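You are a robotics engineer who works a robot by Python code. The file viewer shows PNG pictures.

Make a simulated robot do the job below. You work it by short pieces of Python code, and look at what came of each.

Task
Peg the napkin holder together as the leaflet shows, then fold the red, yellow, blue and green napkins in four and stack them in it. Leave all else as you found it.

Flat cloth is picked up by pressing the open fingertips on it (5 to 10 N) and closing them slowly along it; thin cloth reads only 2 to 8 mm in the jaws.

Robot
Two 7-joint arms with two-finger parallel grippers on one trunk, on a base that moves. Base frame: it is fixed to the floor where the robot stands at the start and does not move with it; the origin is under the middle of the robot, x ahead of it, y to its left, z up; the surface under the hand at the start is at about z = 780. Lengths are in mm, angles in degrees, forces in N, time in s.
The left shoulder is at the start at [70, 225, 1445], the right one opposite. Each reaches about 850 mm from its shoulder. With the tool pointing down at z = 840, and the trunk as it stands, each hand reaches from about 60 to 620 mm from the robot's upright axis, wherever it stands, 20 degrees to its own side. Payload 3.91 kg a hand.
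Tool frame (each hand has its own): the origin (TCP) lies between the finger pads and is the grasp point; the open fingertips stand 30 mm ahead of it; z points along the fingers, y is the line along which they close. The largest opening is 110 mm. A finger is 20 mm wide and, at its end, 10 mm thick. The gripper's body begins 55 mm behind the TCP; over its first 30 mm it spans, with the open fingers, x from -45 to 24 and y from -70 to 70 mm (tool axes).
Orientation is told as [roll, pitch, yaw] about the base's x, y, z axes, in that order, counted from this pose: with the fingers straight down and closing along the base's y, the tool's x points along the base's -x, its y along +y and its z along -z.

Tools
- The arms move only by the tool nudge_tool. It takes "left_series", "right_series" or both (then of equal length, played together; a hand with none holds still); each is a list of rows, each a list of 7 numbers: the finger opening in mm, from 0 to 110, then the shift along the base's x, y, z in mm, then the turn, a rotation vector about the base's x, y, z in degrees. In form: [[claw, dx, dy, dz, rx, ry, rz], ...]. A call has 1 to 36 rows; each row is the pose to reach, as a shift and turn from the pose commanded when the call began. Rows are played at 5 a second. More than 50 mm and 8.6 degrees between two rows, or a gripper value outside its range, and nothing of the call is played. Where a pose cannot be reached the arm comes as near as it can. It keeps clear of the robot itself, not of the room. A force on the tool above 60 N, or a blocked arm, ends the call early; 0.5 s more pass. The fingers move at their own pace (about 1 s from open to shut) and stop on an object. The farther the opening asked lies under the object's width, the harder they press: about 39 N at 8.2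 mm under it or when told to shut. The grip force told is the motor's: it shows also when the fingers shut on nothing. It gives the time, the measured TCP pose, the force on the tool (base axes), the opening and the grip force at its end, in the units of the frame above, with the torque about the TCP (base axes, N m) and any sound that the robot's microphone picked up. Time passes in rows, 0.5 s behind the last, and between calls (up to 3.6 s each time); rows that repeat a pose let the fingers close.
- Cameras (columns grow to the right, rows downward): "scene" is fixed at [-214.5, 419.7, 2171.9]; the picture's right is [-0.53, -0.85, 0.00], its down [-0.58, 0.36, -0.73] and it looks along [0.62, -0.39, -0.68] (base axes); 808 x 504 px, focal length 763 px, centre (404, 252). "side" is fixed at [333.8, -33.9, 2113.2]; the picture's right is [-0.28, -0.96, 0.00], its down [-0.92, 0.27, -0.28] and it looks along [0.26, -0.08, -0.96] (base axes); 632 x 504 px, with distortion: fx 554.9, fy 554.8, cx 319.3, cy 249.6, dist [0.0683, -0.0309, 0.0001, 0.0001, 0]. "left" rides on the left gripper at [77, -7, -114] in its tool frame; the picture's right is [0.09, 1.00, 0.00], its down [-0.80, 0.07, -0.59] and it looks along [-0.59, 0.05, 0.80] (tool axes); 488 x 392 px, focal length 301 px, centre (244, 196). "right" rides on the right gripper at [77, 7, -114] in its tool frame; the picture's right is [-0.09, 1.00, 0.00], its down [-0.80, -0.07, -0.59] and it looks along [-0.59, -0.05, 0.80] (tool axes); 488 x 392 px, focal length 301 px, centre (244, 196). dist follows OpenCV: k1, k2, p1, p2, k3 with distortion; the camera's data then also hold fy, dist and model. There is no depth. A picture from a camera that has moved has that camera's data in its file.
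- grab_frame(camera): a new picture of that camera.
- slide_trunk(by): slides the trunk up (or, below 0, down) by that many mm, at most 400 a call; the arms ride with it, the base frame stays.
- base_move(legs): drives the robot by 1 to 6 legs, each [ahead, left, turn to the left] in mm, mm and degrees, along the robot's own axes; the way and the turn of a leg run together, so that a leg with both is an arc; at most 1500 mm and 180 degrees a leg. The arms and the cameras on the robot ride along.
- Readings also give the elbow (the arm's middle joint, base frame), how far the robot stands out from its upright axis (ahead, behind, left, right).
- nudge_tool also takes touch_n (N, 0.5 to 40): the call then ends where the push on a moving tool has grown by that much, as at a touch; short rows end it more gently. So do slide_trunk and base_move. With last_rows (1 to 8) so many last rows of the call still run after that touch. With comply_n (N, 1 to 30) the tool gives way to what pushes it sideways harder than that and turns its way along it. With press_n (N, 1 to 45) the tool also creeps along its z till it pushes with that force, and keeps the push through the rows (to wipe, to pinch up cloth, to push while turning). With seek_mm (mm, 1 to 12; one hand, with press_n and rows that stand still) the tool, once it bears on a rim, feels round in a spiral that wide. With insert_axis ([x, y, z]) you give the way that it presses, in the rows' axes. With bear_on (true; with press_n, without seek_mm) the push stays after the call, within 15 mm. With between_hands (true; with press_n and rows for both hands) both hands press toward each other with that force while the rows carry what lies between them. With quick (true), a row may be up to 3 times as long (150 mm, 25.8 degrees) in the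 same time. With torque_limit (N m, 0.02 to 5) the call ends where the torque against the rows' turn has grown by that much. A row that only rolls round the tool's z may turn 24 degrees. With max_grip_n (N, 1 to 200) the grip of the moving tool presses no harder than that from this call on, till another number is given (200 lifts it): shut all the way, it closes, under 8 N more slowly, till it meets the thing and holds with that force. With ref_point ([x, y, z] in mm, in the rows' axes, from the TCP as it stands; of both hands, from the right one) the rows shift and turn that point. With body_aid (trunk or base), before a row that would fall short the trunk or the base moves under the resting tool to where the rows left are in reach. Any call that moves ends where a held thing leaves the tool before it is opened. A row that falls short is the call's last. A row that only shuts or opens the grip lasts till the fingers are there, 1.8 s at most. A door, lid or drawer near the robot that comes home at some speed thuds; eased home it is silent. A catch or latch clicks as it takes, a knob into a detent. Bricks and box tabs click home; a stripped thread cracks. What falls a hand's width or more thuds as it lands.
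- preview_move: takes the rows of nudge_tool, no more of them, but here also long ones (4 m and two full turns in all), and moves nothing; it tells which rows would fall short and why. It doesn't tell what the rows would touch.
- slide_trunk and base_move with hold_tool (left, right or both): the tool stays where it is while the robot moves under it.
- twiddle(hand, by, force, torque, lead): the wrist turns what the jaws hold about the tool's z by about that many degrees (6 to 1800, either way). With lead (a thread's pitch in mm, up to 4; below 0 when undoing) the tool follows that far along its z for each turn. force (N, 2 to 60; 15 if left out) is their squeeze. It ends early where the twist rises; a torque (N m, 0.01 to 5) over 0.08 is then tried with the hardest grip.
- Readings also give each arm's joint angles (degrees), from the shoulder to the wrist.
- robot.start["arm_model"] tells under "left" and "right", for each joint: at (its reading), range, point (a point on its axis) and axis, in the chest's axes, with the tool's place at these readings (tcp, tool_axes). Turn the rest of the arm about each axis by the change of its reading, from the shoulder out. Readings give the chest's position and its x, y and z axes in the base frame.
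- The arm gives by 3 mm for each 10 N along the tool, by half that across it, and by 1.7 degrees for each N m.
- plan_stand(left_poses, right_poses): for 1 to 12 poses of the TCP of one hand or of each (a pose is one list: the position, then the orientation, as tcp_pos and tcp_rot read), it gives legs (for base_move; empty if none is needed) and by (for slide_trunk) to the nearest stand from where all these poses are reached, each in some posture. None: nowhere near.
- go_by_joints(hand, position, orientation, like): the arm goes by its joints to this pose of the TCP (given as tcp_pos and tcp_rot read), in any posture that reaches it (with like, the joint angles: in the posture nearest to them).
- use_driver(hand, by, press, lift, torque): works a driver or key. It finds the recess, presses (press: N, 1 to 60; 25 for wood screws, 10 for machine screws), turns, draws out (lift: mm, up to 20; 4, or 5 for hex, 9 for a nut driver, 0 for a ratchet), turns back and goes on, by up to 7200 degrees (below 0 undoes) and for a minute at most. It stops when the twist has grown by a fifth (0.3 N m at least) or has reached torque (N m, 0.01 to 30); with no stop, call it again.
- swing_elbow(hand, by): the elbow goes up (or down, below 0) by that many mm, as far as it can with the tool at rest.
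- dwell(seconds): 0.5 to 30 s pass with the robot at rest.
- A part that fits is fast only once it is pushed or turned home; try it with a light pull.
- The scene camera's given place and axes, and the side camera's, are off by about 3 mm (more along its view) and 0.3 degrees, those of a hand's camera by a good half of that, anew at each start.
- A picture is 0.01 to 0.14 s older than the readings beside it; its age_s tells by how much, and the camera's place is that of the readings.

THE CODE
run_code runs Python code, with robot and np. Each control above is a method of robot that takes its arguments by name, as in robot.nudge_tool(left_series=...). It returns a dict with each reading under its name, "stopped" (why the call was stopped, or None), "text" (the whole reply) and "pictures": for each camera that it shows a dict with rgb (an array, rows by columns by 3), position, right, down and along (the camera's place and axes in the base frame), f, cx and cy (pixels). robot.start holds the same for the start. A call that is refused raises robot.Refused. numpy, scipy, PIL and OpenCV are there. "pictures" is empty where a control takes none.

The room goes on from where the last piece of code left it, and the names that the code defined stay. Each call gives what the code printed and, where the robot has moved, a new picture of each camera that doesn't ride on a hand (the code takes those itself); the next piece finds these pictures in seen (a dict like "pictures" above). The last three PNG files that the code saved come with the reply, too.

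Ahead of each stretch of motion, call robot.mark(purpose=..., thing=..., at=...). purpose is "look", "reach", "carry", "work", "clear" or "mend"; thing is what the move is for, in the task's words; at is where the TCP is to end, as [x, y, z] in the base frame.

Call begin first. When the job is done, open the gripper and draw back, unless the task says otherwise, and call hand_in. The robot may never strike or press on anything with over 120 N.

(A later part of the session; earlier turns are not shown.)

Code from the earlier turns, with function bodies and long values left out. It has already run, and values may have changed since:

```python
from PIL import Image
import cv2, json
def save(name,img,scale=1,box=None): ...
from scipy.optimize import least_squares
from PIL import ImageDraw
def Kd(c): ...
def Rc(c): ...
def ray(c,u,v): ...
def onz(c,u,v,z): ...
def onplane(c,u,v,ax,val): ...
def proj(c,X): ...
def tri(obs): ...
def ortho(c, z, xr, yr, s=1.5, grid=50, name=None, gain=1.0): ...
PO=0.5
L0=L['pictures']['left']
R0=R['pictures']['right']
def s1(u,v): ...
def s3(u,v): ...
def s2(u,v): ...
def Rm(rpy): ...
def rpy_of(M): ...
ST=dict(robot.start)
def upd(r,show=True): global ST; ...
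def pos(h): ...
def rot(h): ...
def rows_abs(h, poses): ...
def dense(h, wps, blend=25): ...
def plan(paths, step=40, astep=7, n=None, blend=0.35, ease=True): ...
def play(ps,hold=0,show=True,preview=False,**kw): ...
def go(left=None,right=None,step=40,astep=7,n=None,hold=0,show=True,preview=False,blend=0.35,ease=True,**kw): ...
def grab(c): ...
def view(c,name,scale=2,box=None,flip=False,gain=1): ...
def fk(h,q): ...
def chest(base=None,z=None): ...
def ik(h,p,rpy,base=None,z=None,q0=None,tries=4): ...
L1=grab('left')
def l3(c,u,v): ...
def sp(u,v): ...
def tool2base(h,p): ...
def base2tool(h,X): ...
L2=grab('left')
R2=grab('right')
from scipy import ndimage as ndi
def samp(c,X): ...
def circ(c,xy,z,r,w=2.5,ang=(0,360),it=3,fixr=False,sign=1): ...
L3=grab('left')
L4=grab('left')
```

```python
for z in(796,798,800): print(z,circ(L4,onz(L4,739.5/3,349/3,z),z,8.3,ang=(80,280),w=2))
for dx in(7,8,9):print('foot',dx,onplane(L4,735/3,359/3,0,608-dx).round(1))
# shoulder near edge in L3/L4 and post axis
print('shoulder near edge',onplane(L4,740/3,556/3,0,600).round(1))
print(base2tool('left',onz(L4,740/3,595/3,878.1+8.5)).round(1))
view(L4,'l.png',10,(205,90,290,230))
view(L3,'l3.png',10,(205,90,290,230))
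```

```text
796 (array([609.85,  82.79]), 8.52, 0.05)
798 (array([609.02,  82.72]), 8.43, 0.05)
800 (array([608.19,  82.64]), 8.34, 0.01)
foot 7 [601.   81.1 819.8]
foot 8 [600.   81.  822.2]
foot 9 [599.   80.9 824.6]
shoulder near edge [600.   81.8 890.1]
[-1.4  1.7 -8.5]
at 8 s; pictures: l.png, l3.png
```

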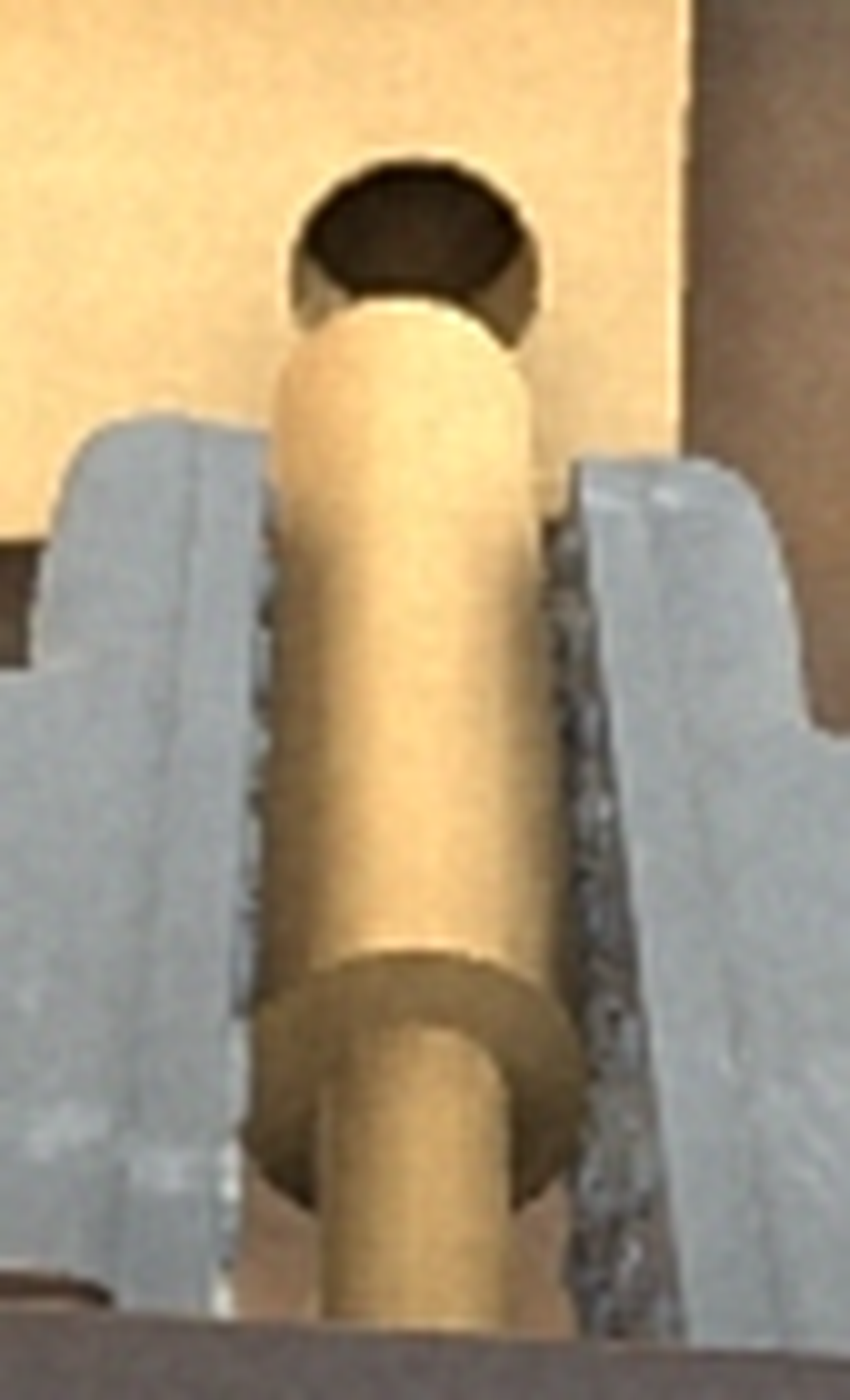

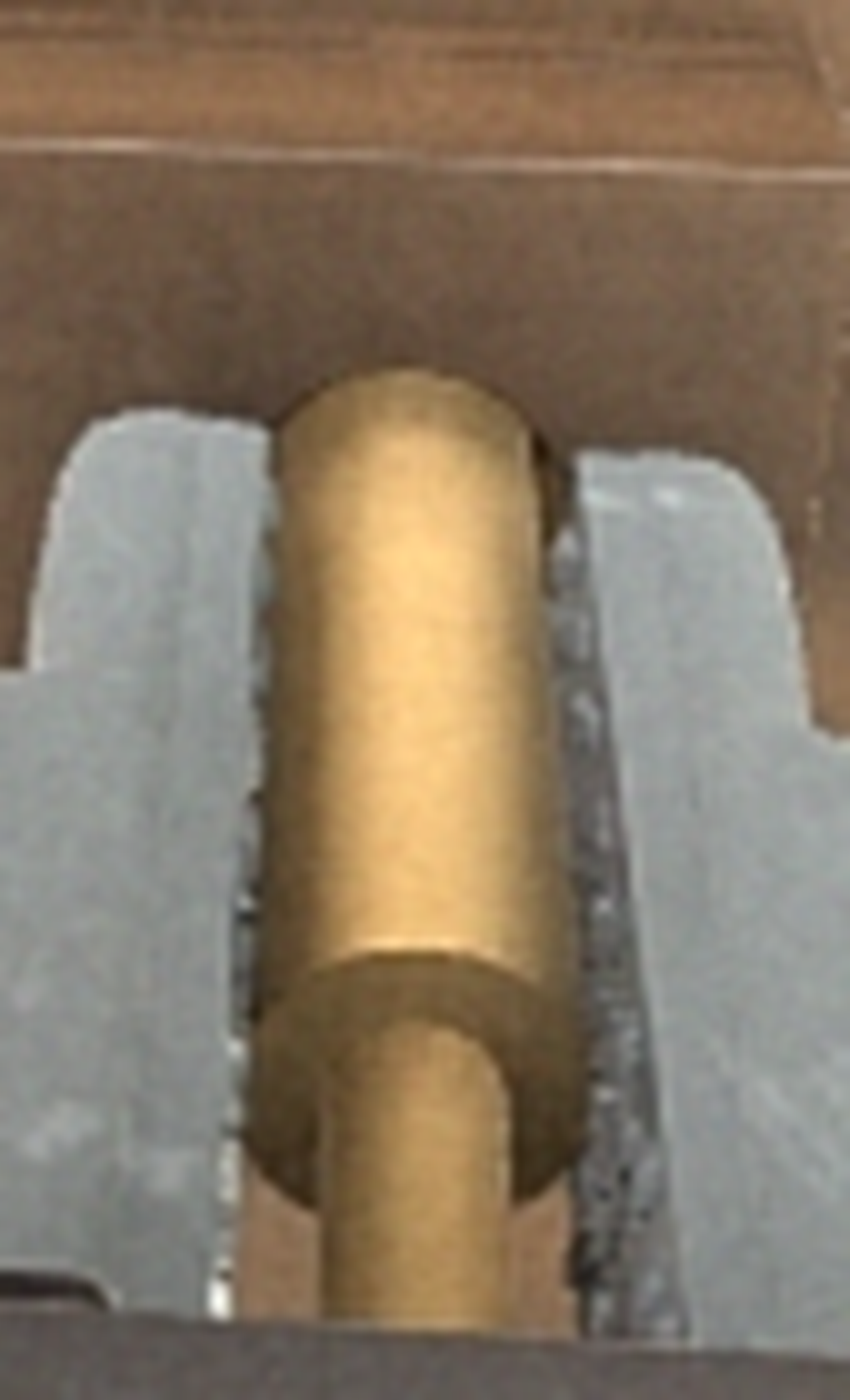

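```python
go(left=[((609,82.5,866),None,0),((609,82.5,857),None,0)],n=2,show=True)
L5=grab('left')
robot.mark(purpose='work',thing='first post',at=[609,82.5,840])
def still(h,g,n): return {h+'_series':[[g,0,0,0,0,0,0]]*n}
r=upd(robot.nudge_tool(**still('left',0,8),press_n=30,seek_mm=4))
print(r['text'])
L6=grab('left')
def pair(name,cs,box,s):
    ims=[Image.fromarray(c['rgb']).crop(box).resize(((box[2]-box[0])*s,(box[3]-box[1])*s),Image.LANCZOS) for c in cs]
    W=Image.new('RGB',(sum(i.width for i in ims),ims[0].height));x=0
    for i in ims: W.paste(i,(x,0));x+=i.width
    W.save(name)
pair('l.png',[L5,L6],(200,90,295,230),7)
```

```text
t 9.1 stopped: None
  left pos [608.8  82.2 857.6] rot [-0.2 -0.3 -0.4] F [-1.   0.2  0.9] gap 14.7 grip 39.2
  right pos [ 387.  -216.6  854.4] rot [0.  0.1 0. ] F [-0.1 -0.4 -2. ] gap 110.0 grip 0.2
   left joints allow a turn about the tool's z of : [260.0, -70.0]
t 12.5 stopped: stopped in row 8 (left hand): it sank and bears again, or is held from two sides; the commanded pose is now the measured one
  left pos [609.6  81.2 843.4] rot [ 0.2  1.4 -0.4] F [-7.   0.7  5.1] gap 14.7 grip 38.7
  right pos [ 387.9 -216.6  853.6] rot [0.  0.1 0. ] F [-0.6 -0.1 -1.5] gap 110.0 grip 0.1
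   left_mean force : [-3.78, 0.93, 9.44]
   right_mean force : [0.17, 0.1, -1.28]
   left joints allow a turn about the tool's z of : [240.0, -70.0]
   the left tool went since the first touch : [0.8, -1.0, -14.0]
   stopped in row 8 (left hand) : it sank and bears again, or is held from two sides; the commanded pose is now the measured one
time: 12.5
left_tcp_pos: [609.6, 81.2, 843.4]
left_tcp_rot: [0.2, 1.4, -0.4]
left_contact_force: [-7.0, 0.7, 5.1]
left_mean force: [-3.78, 0.93, 9.44]
left_moment: [-0.21, -0.02, -0.03]
left_finger_gap: 14.7
left_grip_force: 38.7
left_joint angles: [38.9, -8.8, -11.6, 42.0, -5.2, -82.9, 19.2]
left_elbow: [271.0, 175.0, 1107.0]
right_tcp_pos: [387.9, -216.6, 853.6]
right_tcp_rot: [0.0, 0.1, 0.0]
right_contact_force: [-0.6, -0.1, -1.5]
right_mean force: [0.17, 0.1, -1.28]
right_moment: [0.08, -0.22, 0.12]
right_finger_gap: 110.0
right_grip_force: 0.1
right_joint angles: [-12.3, 0.1, -1.1, 108.3, -1.5, -96.0, 2.6]
right_elbow: [26.0, -224.9, 1027.0]
left joints allow a turn about the tool's z of: [240.0, -70.0]
the left tool went since the first touch: [0.8, -1.0, -14.0]
trunk travel left (down, up): [-820.0, 120.0]
robot x, y, heading: [-1.7, 1.6, -0.1]
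stands out: [660.0, 260.0, 290.0, 290.0]
chest position: [3.4, -0.9, 1324.4]
chest axes: [[1.0, -0.0002, -0.0025], [0.0002, 1.0, 0.0007], [0.0025, -0.0007, 1.0]]
stopped in row 8 (left hand): it sank and bears again, or is held from two sides; the commanded pose is now the measured one
at 13 s; pictures: scene, side, l.png
```

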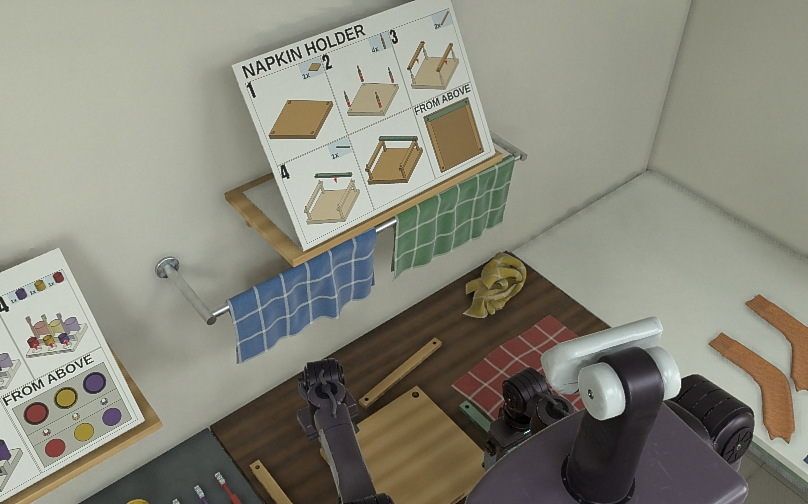

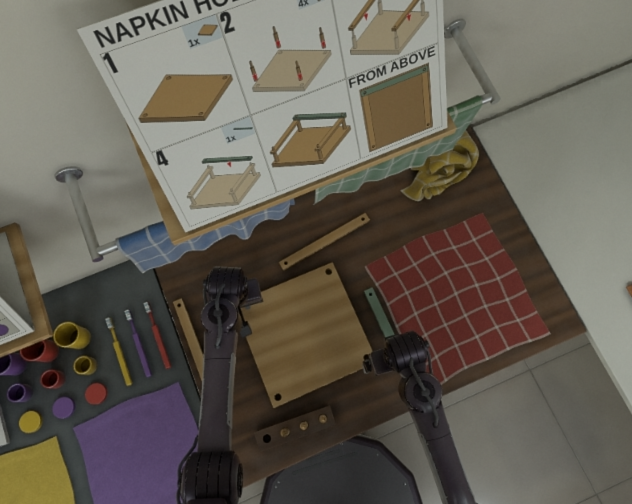

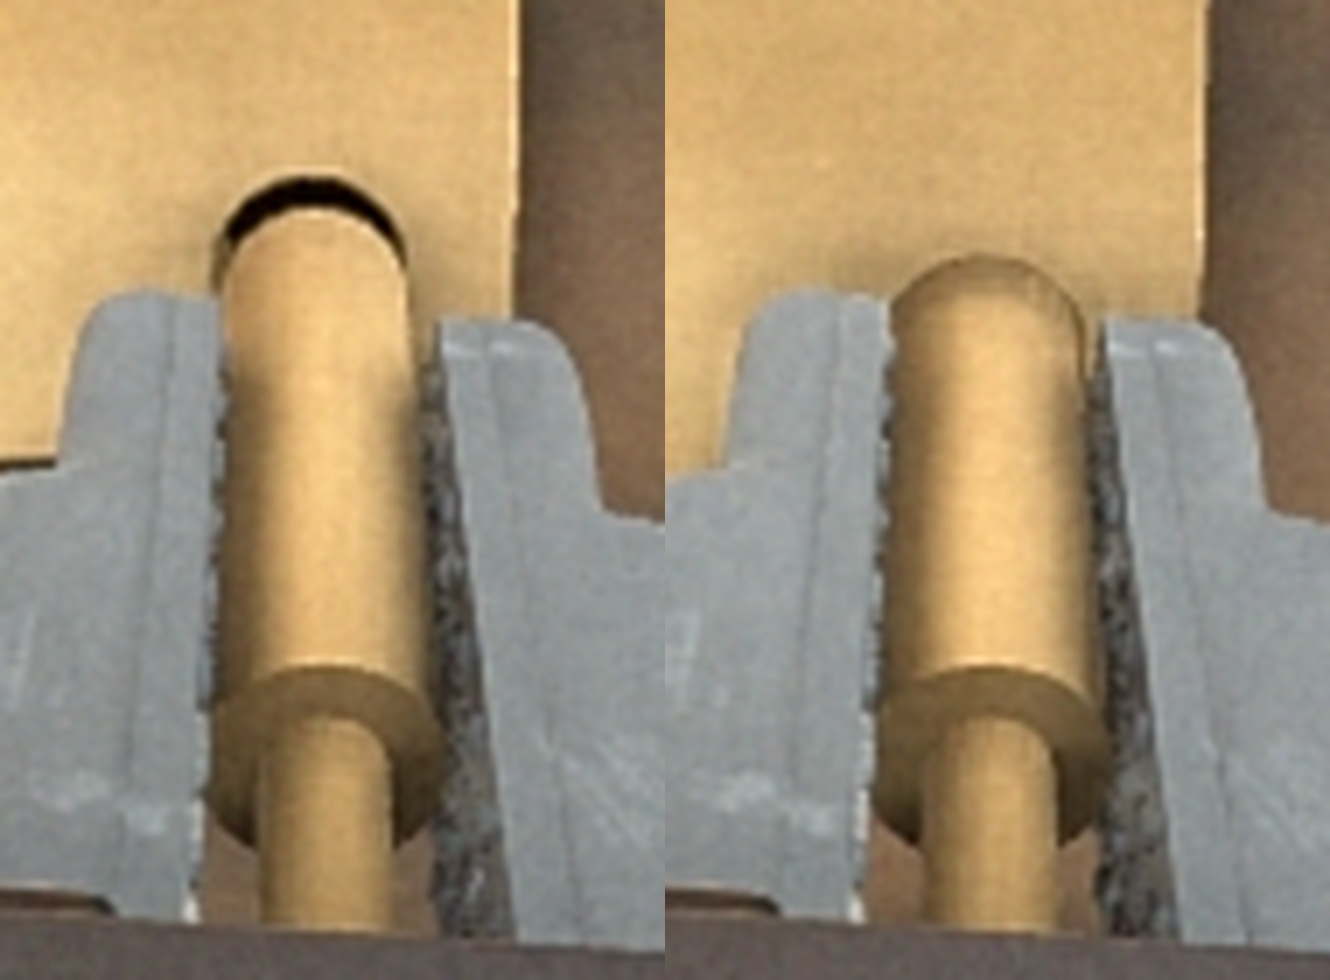

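```python
view(R2,'r.png',14,(295,135,350,190))
view(L4,'l.png',14,(220,95,275,135))
# hole bottom circle
for zb in(780,782,784,786):
    print(zb,(proj(R2,np.array([414.2+8.3,-168.6,zb]))-[295,135])*14, (proj(R2,np.array([414.2+8.3,-168.6,798]))-[295,135])*14)
```

```text
780 [278.90110503 357.38506813] [350.14354639 545.30480052]
782 [286.34091887 377.00943527] [350.14354639 545.30480052]
784 [293.89342687 396.93106141] [350.14354639 545.30480052]
786 [301.56120911 417.15675217] [350.14354639 545.30480052]
at 13 s; pictures: r.png, l.png
```

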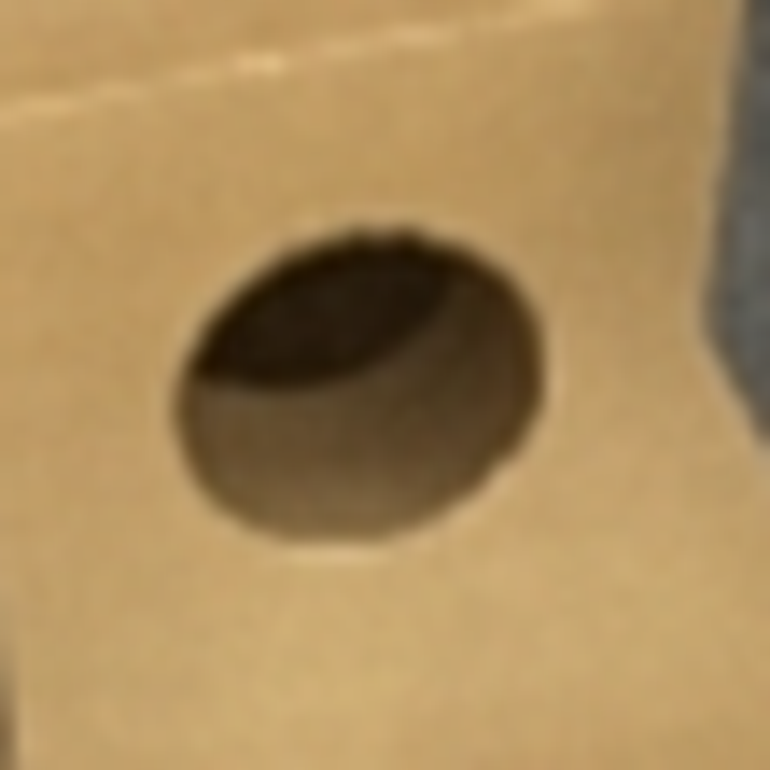

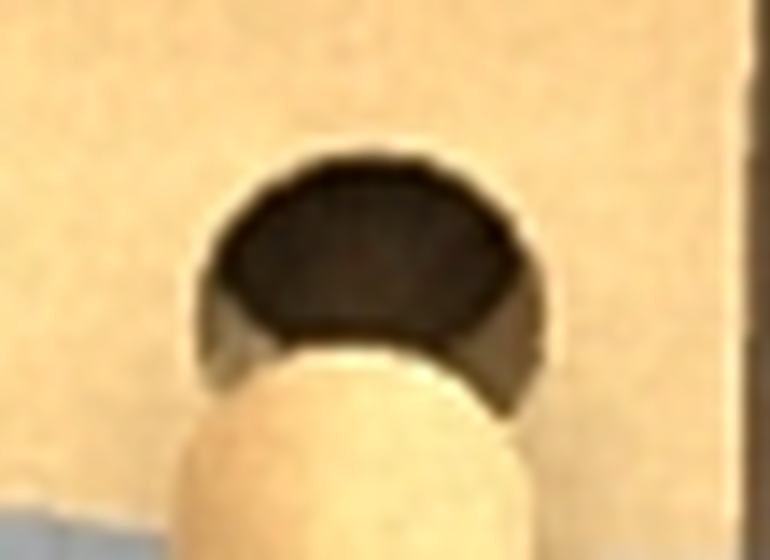

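```python
go(left=[((608.5,81.6,848),(-0.1,0,-0.4),0)],n=2,hold=2)
L7=grab('left')
pair('l.png',[L6,L7],(200,90,295,230),7)
for c in(L5,L6,L7): print(circ(c,(609,82.5),798,8.3,ang=(120,240),w=2,fixr=True,sign=1))
```

```text
t 13.5 stopped: None
  left pos [608.5  81.9 845.5] rot [-0.3  0.  -0.5] F [-5.7 -0.6 -0.8] gap 14.7 grip 38.6
  right pos [ 387.3 -216.5  854. ] rot [0.  0.1 0. ] F [ 0.9  0.1 -1.2] gap 110.0 grip 0.1
   left_mean force : [-5.27, -0.45, -1.19]
   right_mean force : [0.84, 0.12, -1.02]
   left joints allow a turn about the tool's z of : [250.0, -70.0]
(array([607.74,  82.56]), 8.3, 0.05)
(array([608.23,  82.67]), 8.3, 0.09)
(array([608.15,  82.69]), 8.3, 0.1)
at 14 s; pictures: scene, side, l.png
```

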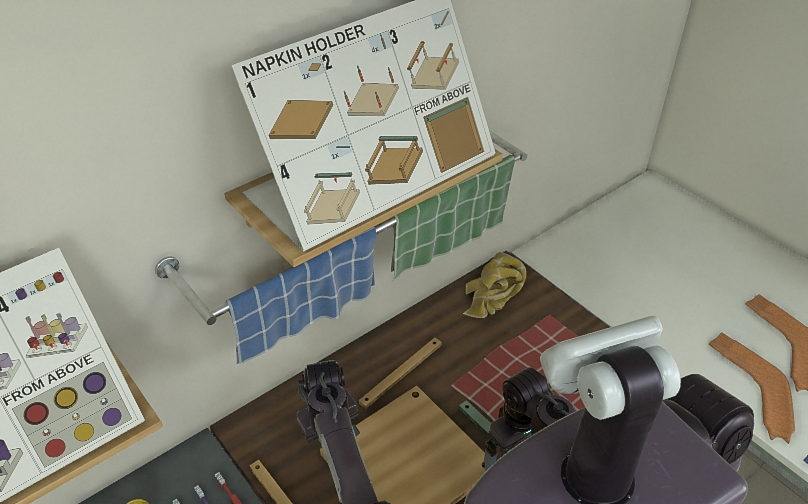

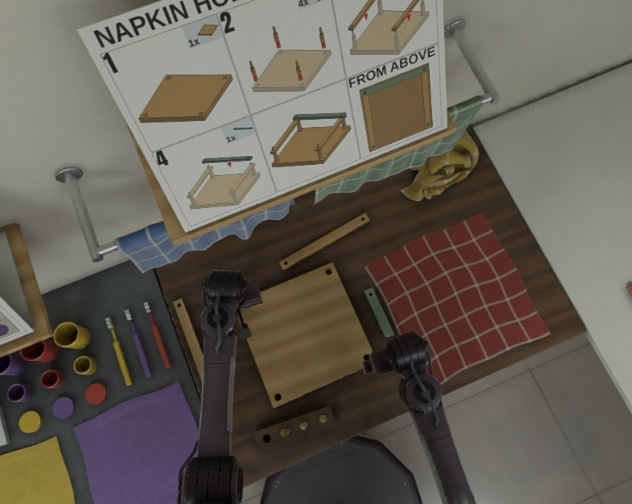

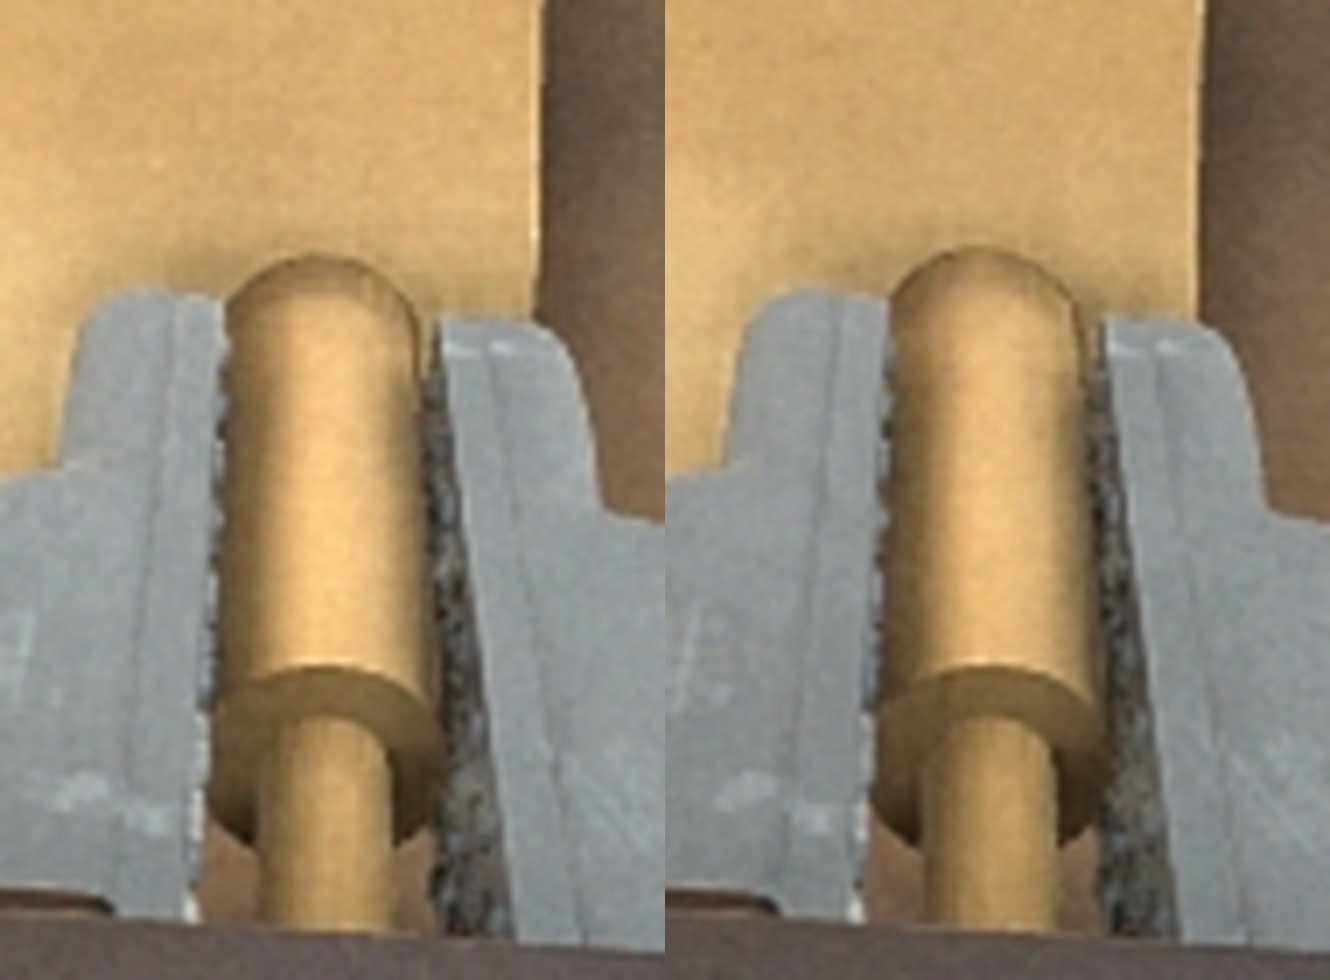

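```python
robot.mark(purpose='work',thing='first post',at=[607.8,82,840])
go(left=[((607.8,82,860),(-0.2,-0.3,-0.4),0)],n=2)
L8=grab('left')
r=upd(robot.nudge_tool(**still('left',0,14),press_n=38))
L9=grab('left')
pair('l.png',[L8,L9],(200,90,295,230),7)
```

```text
t 14.2 stopped: None
  left pos [609.1  81.7 860.8] rot [-0.2 -0.7 -0.5] F [-0.1  0.7 -0.4] gap 14.7 grip 39.2
  right pos [ 387.7 -216.4  853.9] rot [0.  0.1 0. ] F [ 1.   0.1 -1.1] gap 110.0 grip 0.0
   left joints allow a turn about the tool's z of : [270.0, -70.0]
t 17.2 stopped: None
  left pos [612.8  80.9 836.9] rot [ 0.1 -1.3 -0.5] F [-8.7  3.3 37.5] gap 15.0 grip 39.4
  right pos [ 384.8 -216.6  854.9] rot [ 0.  -0.1  0. ] F [ 0.5 -0.5 -0.8] gap 110.0 grip 0.0
   left_mean force : [-6.23, 2.59, 24.08]
   right_mean force : [0.72, -0.44, -0.73]
   left joints allow a turn about the tool's z of : [240.0, -60.0]
at 17 s; pictures: scene, side, l.png
```

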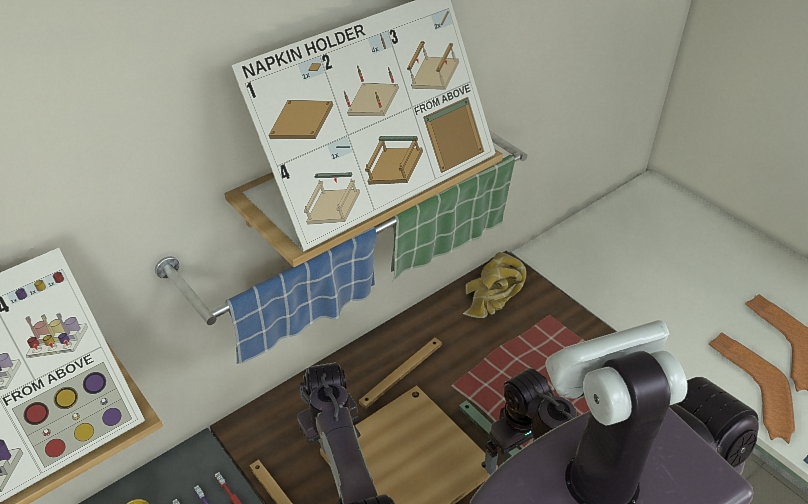

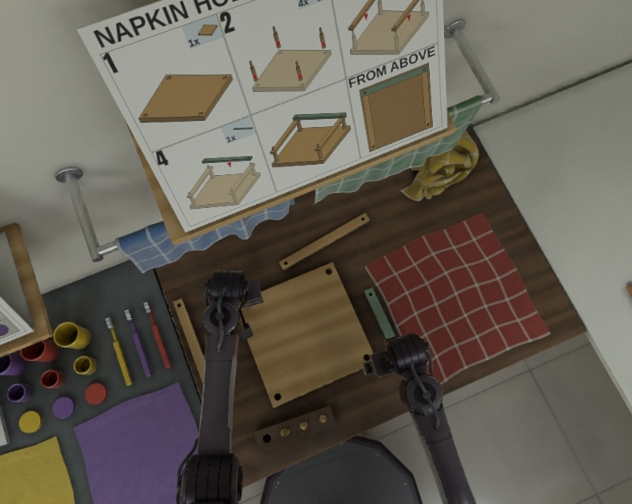

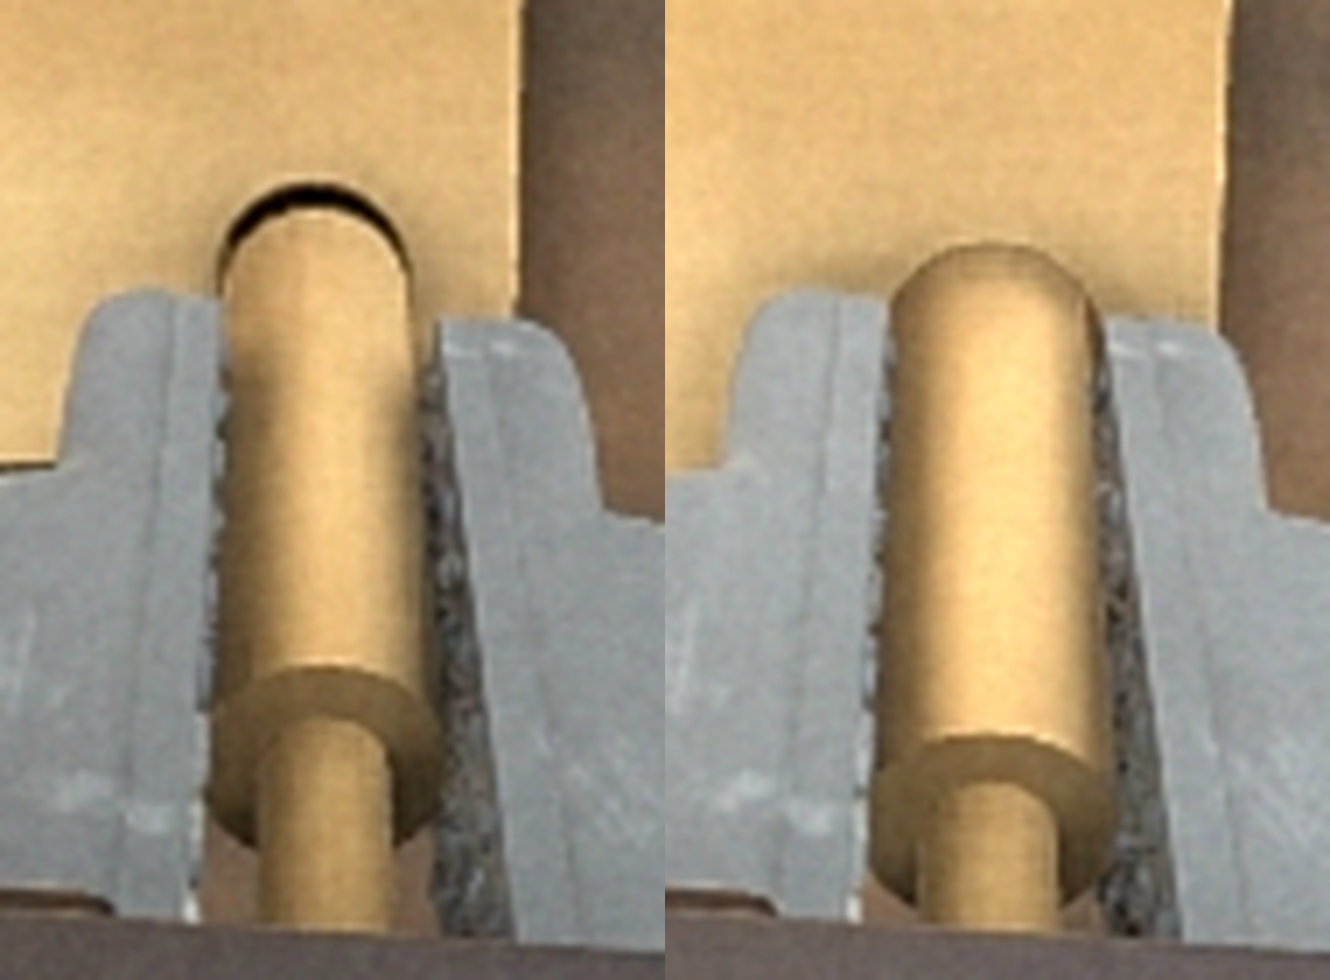

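```python
r=upd(robot.dwell(seconds=0.5))
L10=grab('left')
pair('l.png',[L6,L9,L10],(200,90,295,230),6)
def shoulder(c,z0,xy):
    for z in(z0-4,z0-2,z0,z0+2,z0+4):
        p=onz(c,*xy,z); print(z,circ(c,p,z,8,ang=(110,250),w=1.5,sign=1))
print('L6');shoulder(L6,854,(246.6,198.5))
print('L10');shoulder(L10,854,(247,208.5))
print(circ(L10,(609,82.5),798,8.3,ang=(120,240),w=2,fixr=True,sign=1))
```

```text
t 17.7 stopped: None
  left pos [612.9  80.8 836.9] rot [ 0.1 -1.3 -0.5] F [-8.5  3.1 36.4] gap 15.0 grip 39.6
  right pos [ 384.7 -216.7  854.9] rot [ 0.  -0.1  0. ] F [ 0.6 -0.6 -1. ] gap 110.0 grip 0.0
   left_mean force : [-8.56, 3.16, 37.3]
   right_mean force : [0.58, -0.59, -0.9]
L6
850 (array([617.71,  83.07]), 12.09, 0.19)
852 (array([616.  ,  82.94]), 11.66, 0.2)
854 (array([614.57,  82.69]), 11.52, 0.15)
856 (array([614.48,  81.81]), 12.62, 0.18)
858 (array([611.47,  82.44]), 11.02, 0.18)
L10
850 (array([620.36,  83.08]), 11.52, 0.26)
852 (array([618.34,  82.97]), 11.08, 0.28)
854 (array([616.62,  82.91]), 10.94, 0.35)
856 (array([614.76,  82.76]), 10.63, 0.33)
858 (array([613.07,  82.48]), 10.42, 0.24)
(array([609.21,  82.48]), 8.3, 0.1)
at 18 s; pictures: scene, side, l.png
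```

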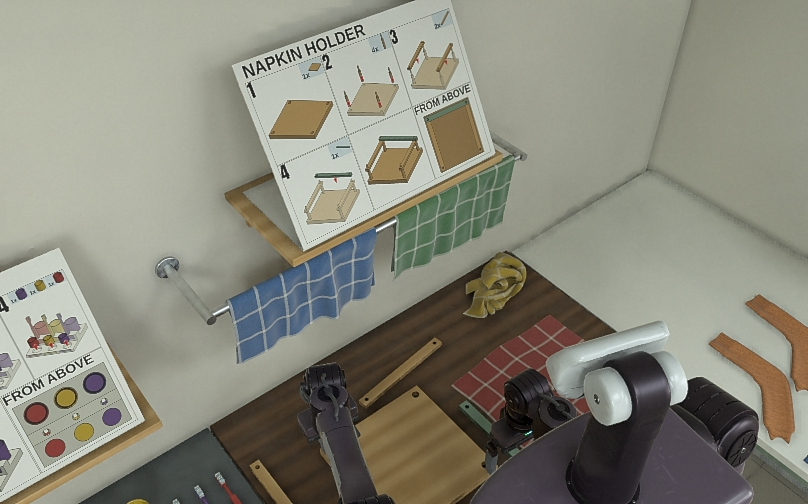

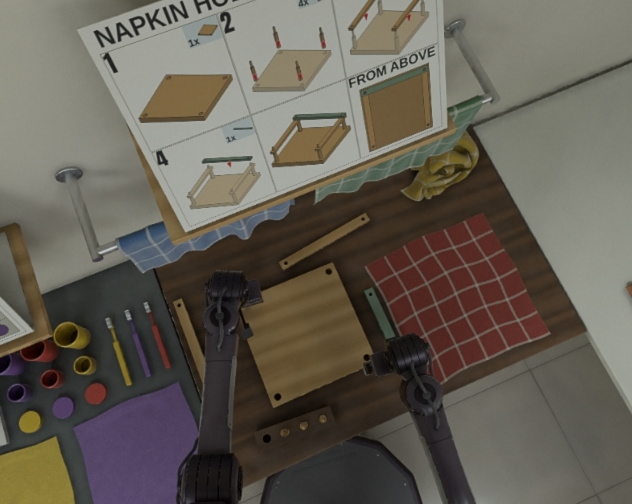

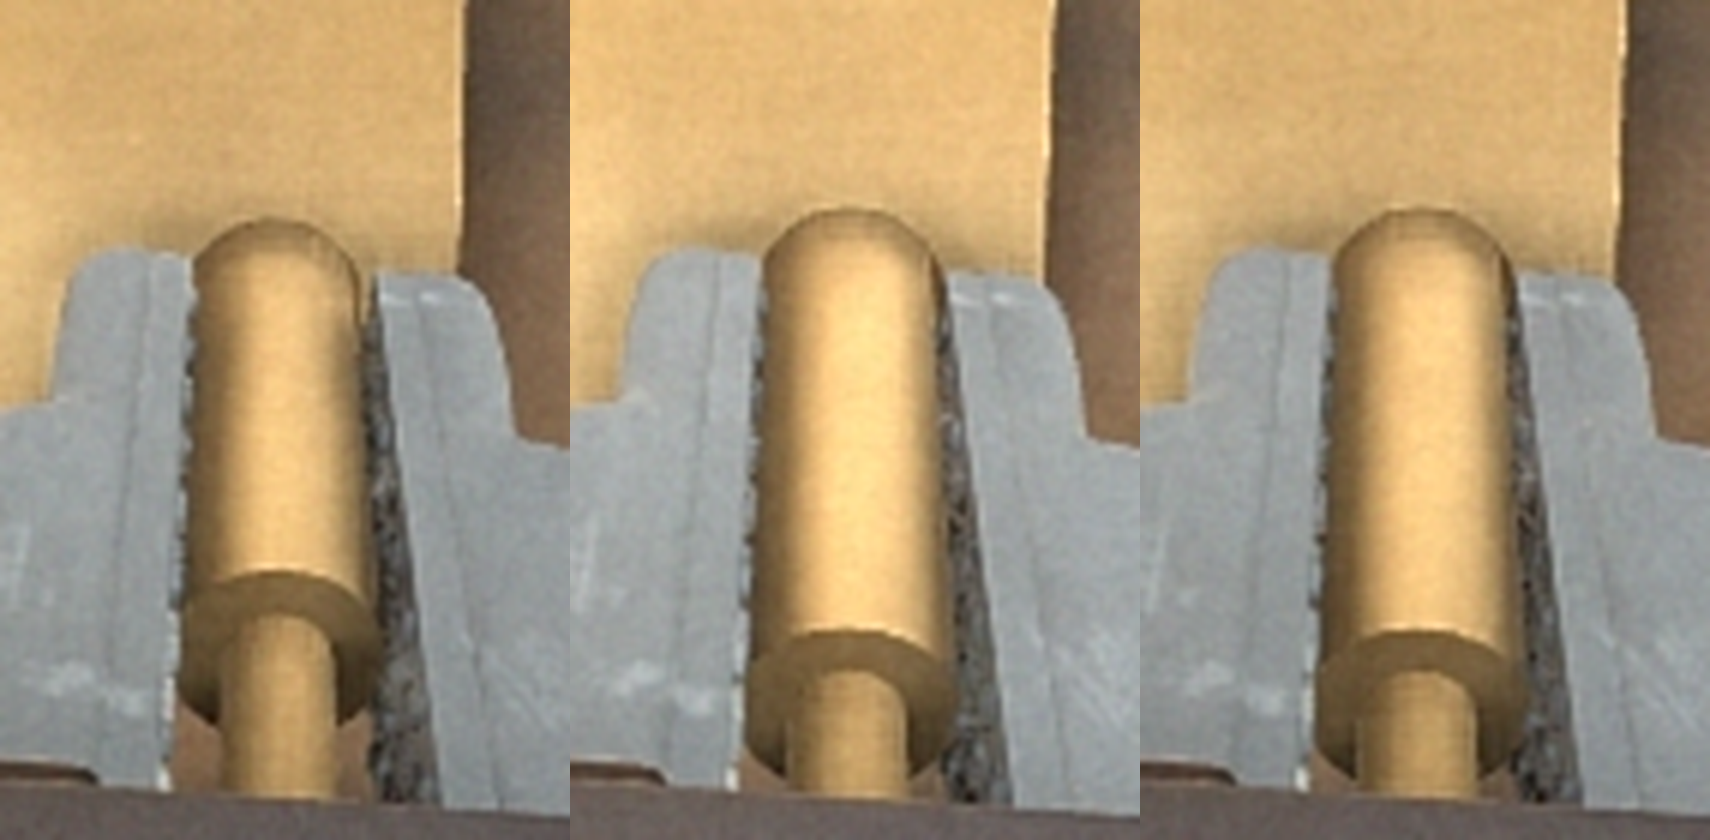

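```python
r=upd(robot.nudge_tool(left_series=[[0,0.5,0,6,0,0,0],[0,1.5,0,12,0,0,0],[0,1.5,0,12,0,0,0]]))
L11=grab('left')
r=upd(robot.nudge_tool(left_series=[[0,0,0,2,0,0,0],[0,0,0,4,0,0,0],[0,0,0,4,0,0,0]]))
L12=grab('left')
pair('l.png',[L10,L11,L12],(200,90,295,230),6)
for c in(L10,L11,L12): print(circ(c,(609,82.5),798,8.3,ang=(120,240),w=2,fixr=True,sign=1))
```

```text
t 18.7 stopped: None
  left pos [613.   80.9 837.2] rot [-0.2 -0.9 -0.6] F [-3.6  0.1 14.5] gap 15.0 grip 38.6
  right pos [ 386.7 -216.8  854.5] rot [0.1 0.1 0. ] F [-0.6  1.5 -1.9] gap 110.0 grip 0.1
   left joints allow a turn about the tool's z of : [240.0, -60.0]
t 19.4 stopped: None
  left pos [613.1  81.  837.3] rot [-0.2 -0.8 -0.6] F [-1.4 -0.3  7. ] gap 15.0 grip 38.7
  right pos [ 387.4 -216.7  854.1] rot [0.  0.1 0. ] F [-0.7  1.1 -1.9] gap 110.0 grip 0.0
   left joints allow a turn about the tool's z of : [250.0, -60.0]
(array([609.21,  82.48]), 8.3, 0.1)
(array([609.19,  82.36]), 8.3, 0.1)
(array([609.02,  82.47]), 8.3, 0.1)
at 19 s; pictures: scene, side, l.png
```

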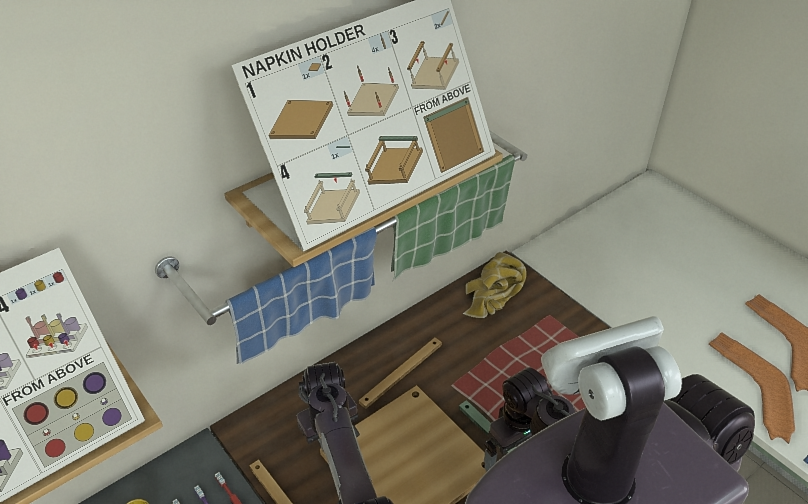

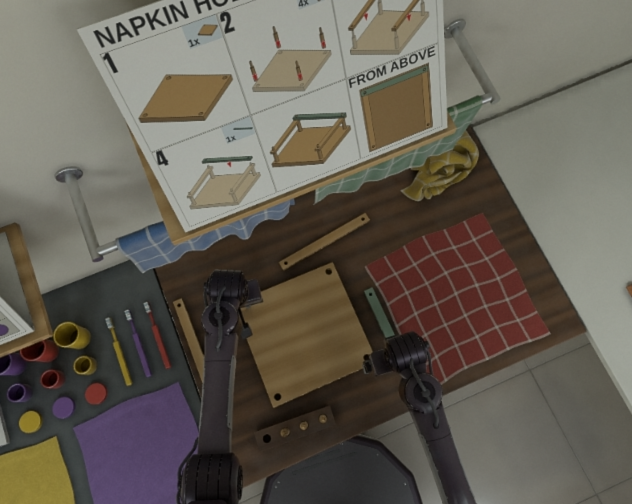

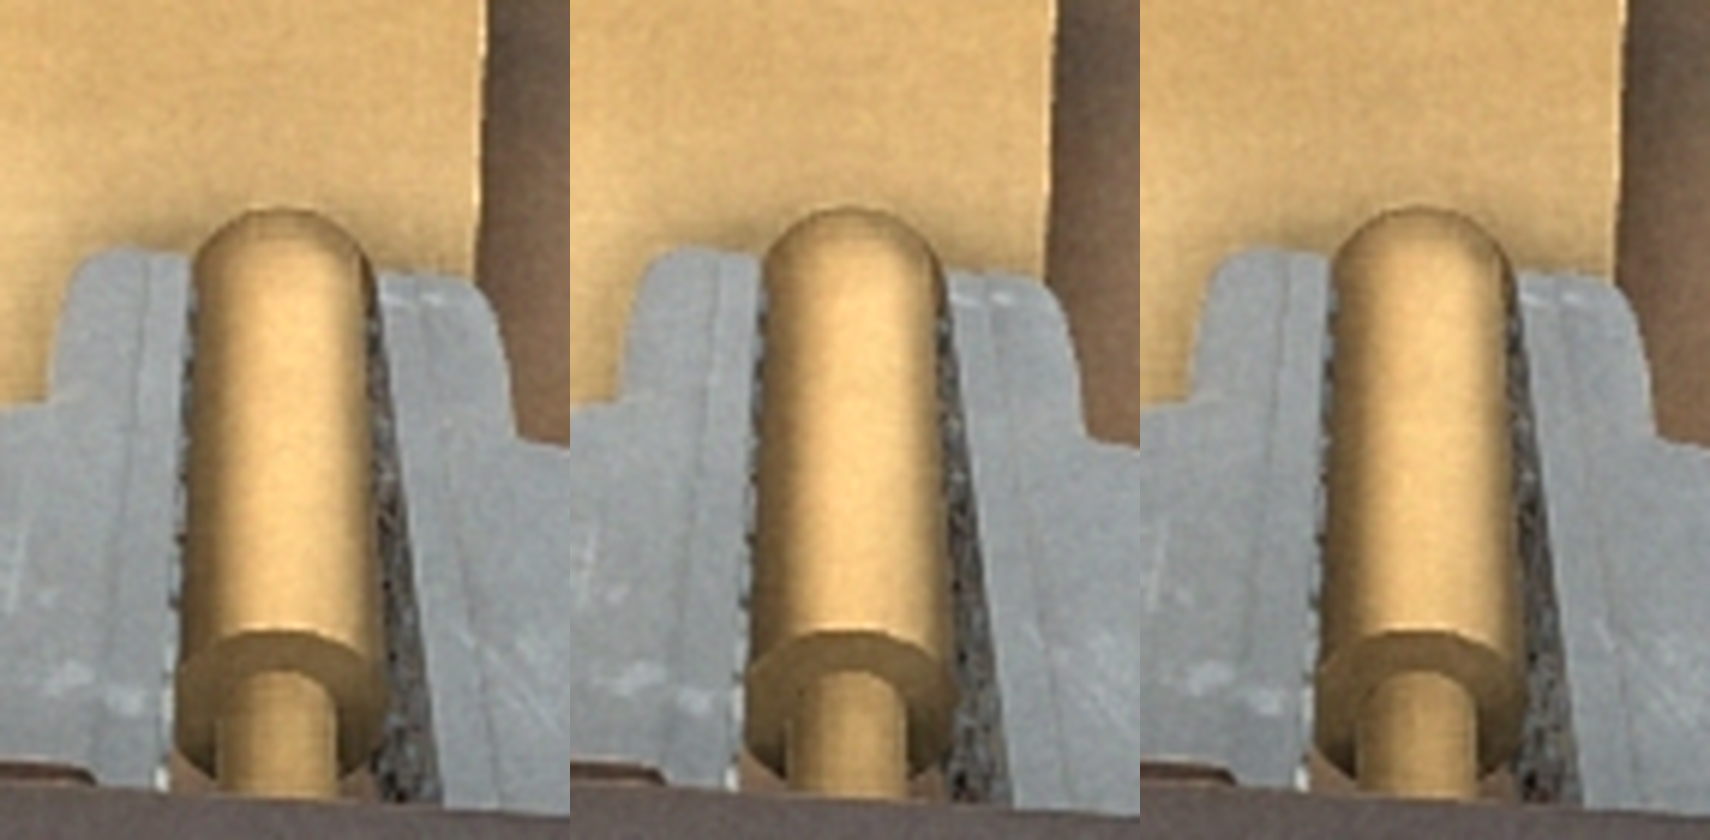

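```python
r=upd(robot.nudge_tool(left_series=[[0,0,0,5,0,0,0],[0,0,0,9,0,0,0],[0,0,0,9,0,0,0]]))
L13=grab('left')
pair('l.png',[L12,L13],(200,90,295,230),6)
for c in(L12,L13): print(circ(c,(609,82.5),798,8.3,ang=(120,240),w=2,fixr=True,sign=1))
def shift(a,b,box):
    A=cv2.cvtColor(a['rgb'],cv2.COLOR_RGB2GRAY).astype(np.float32);B=cv2.cvtColor(b['rgb'],cv2.COLOR_RGB2GRAY).astype(np.float32)
    x0,y0,x1,y1=box;W=np.eye(2,3,dtype=np.float32);W[0,2]=x0;W[1,2]=y0
    cc,W=cv2.findTransformECC(A[y0:y1,x0:x1],B,W,cv2.MOTION_TRANSLATION,(3,100,1e-5),None,3)
    return round(float(W[0,2]-x0),2),round(float(W[1,2]-y0),2),round(cc,3)
print('rim',shift(L12,L13,(228,114,268,130)),'loose rail on the table',shift(L12,L13,(425,185,470,225)))
view(L13,'l3.png',2)
```

```text
t 20.2 stopped: None
  left pos [612.2  81.8 841.7] rot [-0.2 -1.  -0.5] F [ 3.8 -0.2 -2.6] gap 15.0 grip 39.3
  right pos [ 387.7 -216.5  854.1] rot [0.  0.1 0. ] F [ 0.5  1.4 -1.2] gap 110.0 grip 0.1
   left joints allow a turn about the tool's z of : [250.0, -60.0]
(array([609.02,  82.47]), 8.3, 0.1)
(array([608.79,  82.94]), 8.3, 0.12)
rim (0.35, -3.52, 0.903) loose rail on the table (-4.65, -3.37, 0.995)
at 20 s; pictures: scene, side, l.png, l3.png
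```

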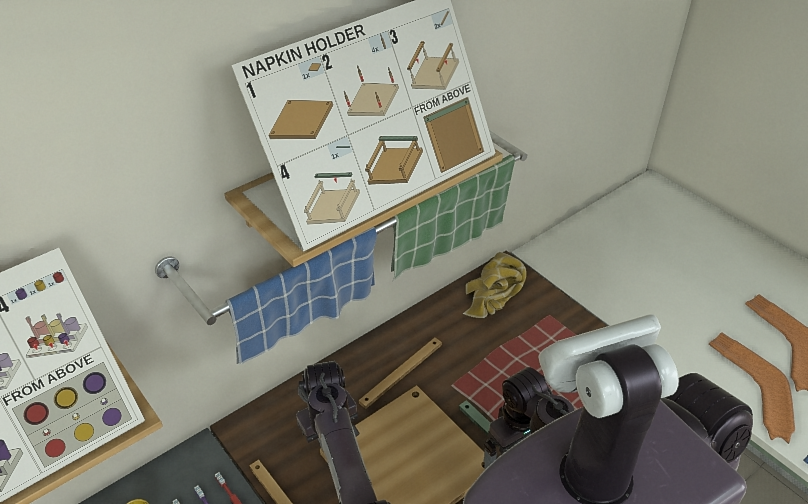

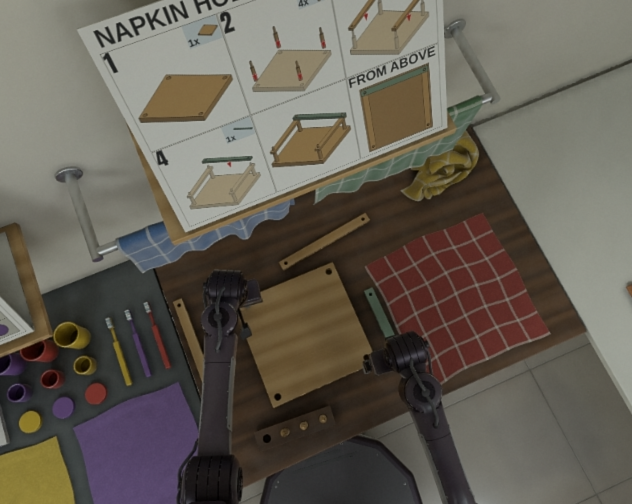

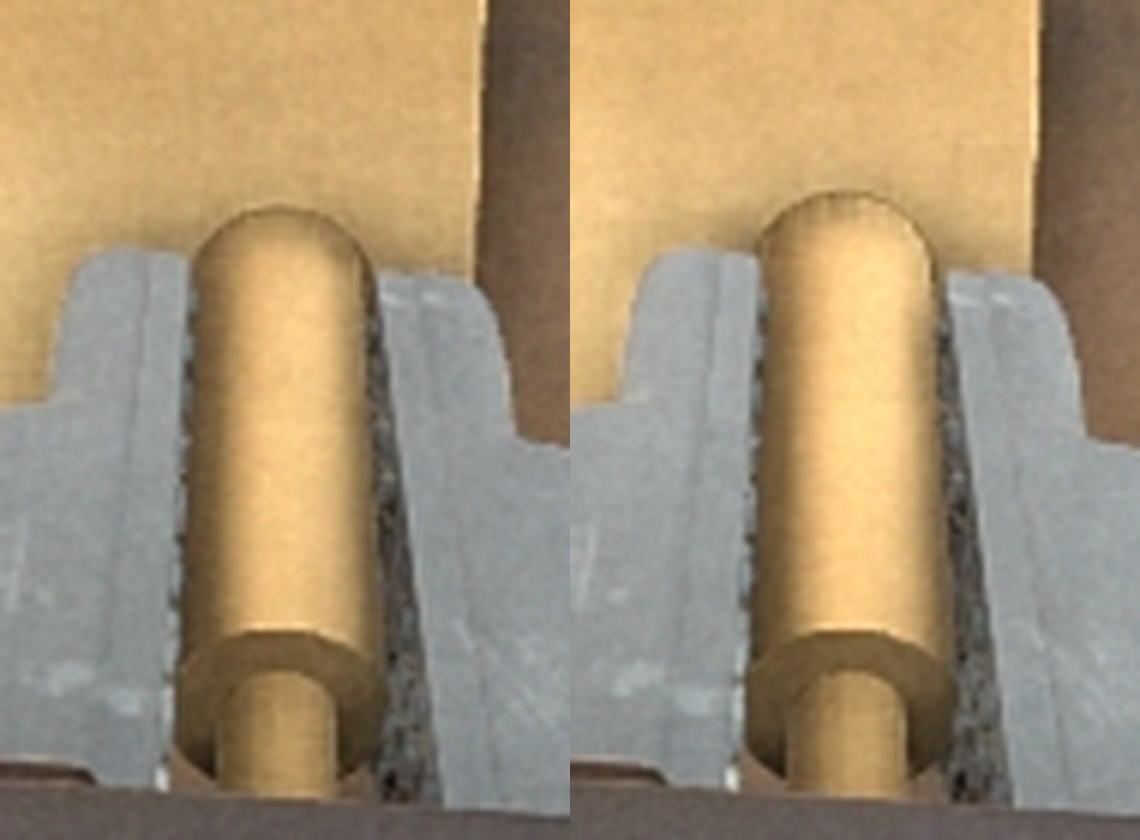

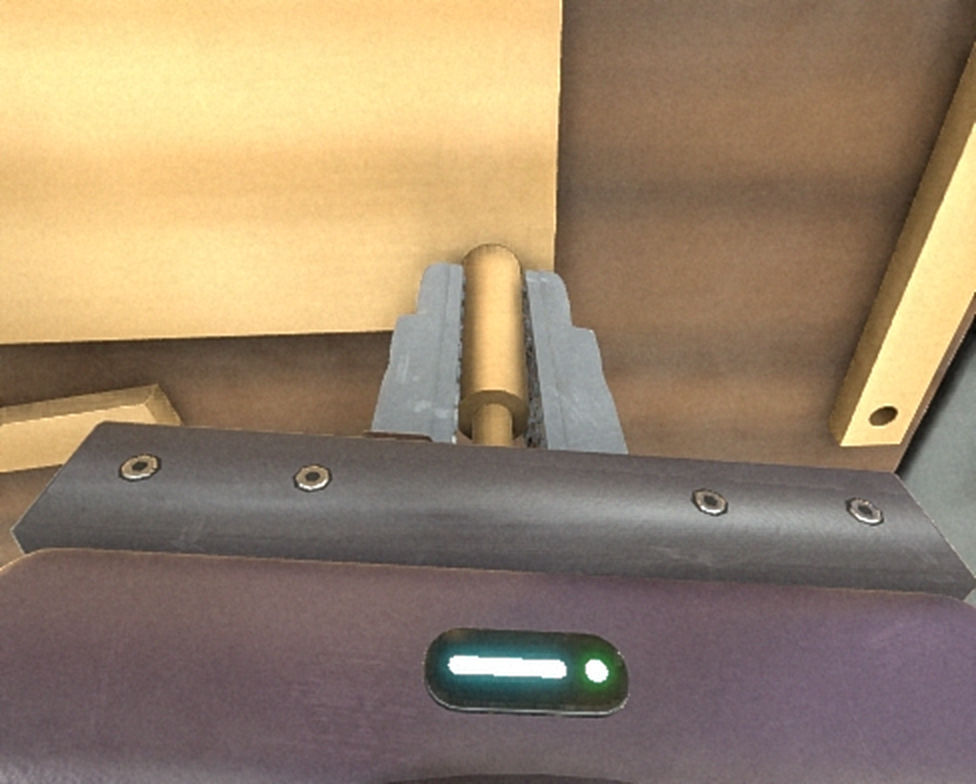

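```python
def overlay(c,curves,box,s):
    im=Image.fromarray(c['rgb']).crop(box).resize(((box[2]-box[0])*s,(box[3]-box[1])*s),Image.BICUBIC)
    d=ImageDraw.Draw(im)
    for X,col in curves:
        uv=(proj(c,np.array(X))-box[:2])*s
        for u,v in uv: d.ellipse([u-1.2,v-1.2,u+1.2,v+1.2],fill=col)
    return im
def ring(cn,r,n=48,ax=(0,0,1)):
    ax=np.array(ax,float);ax/=np.linalg.norm(ax);e2=np.cross(ax,[1,0,0]);e2/=np.linalg.norm(e2);e1=np.cross(e2,ax)
    a=np.linspace(0,2*np.pi,n,endpoint=False)[:,None];return np.array(cn)+r*(np.cos(a)*e1+np.sin(a)*e2)
def hcat(ims,name):
    W=Image.new('RGB',(sum(i.width for i in ims),max(i.height for i in ims)));x=0
    for i in ims: W.paste(i,(x,0));x+=i.width
    W.save(name)
hcat([overlay(c,[],(220,170,275,225),14) for c in(L6,L12)],'l.png')
hcat([overlay(c,[],(220,105,275,150),14) for c in(L4,L8)],'l3.png')
```

```text
at 20 s; pictures: l.png, l3.png
```

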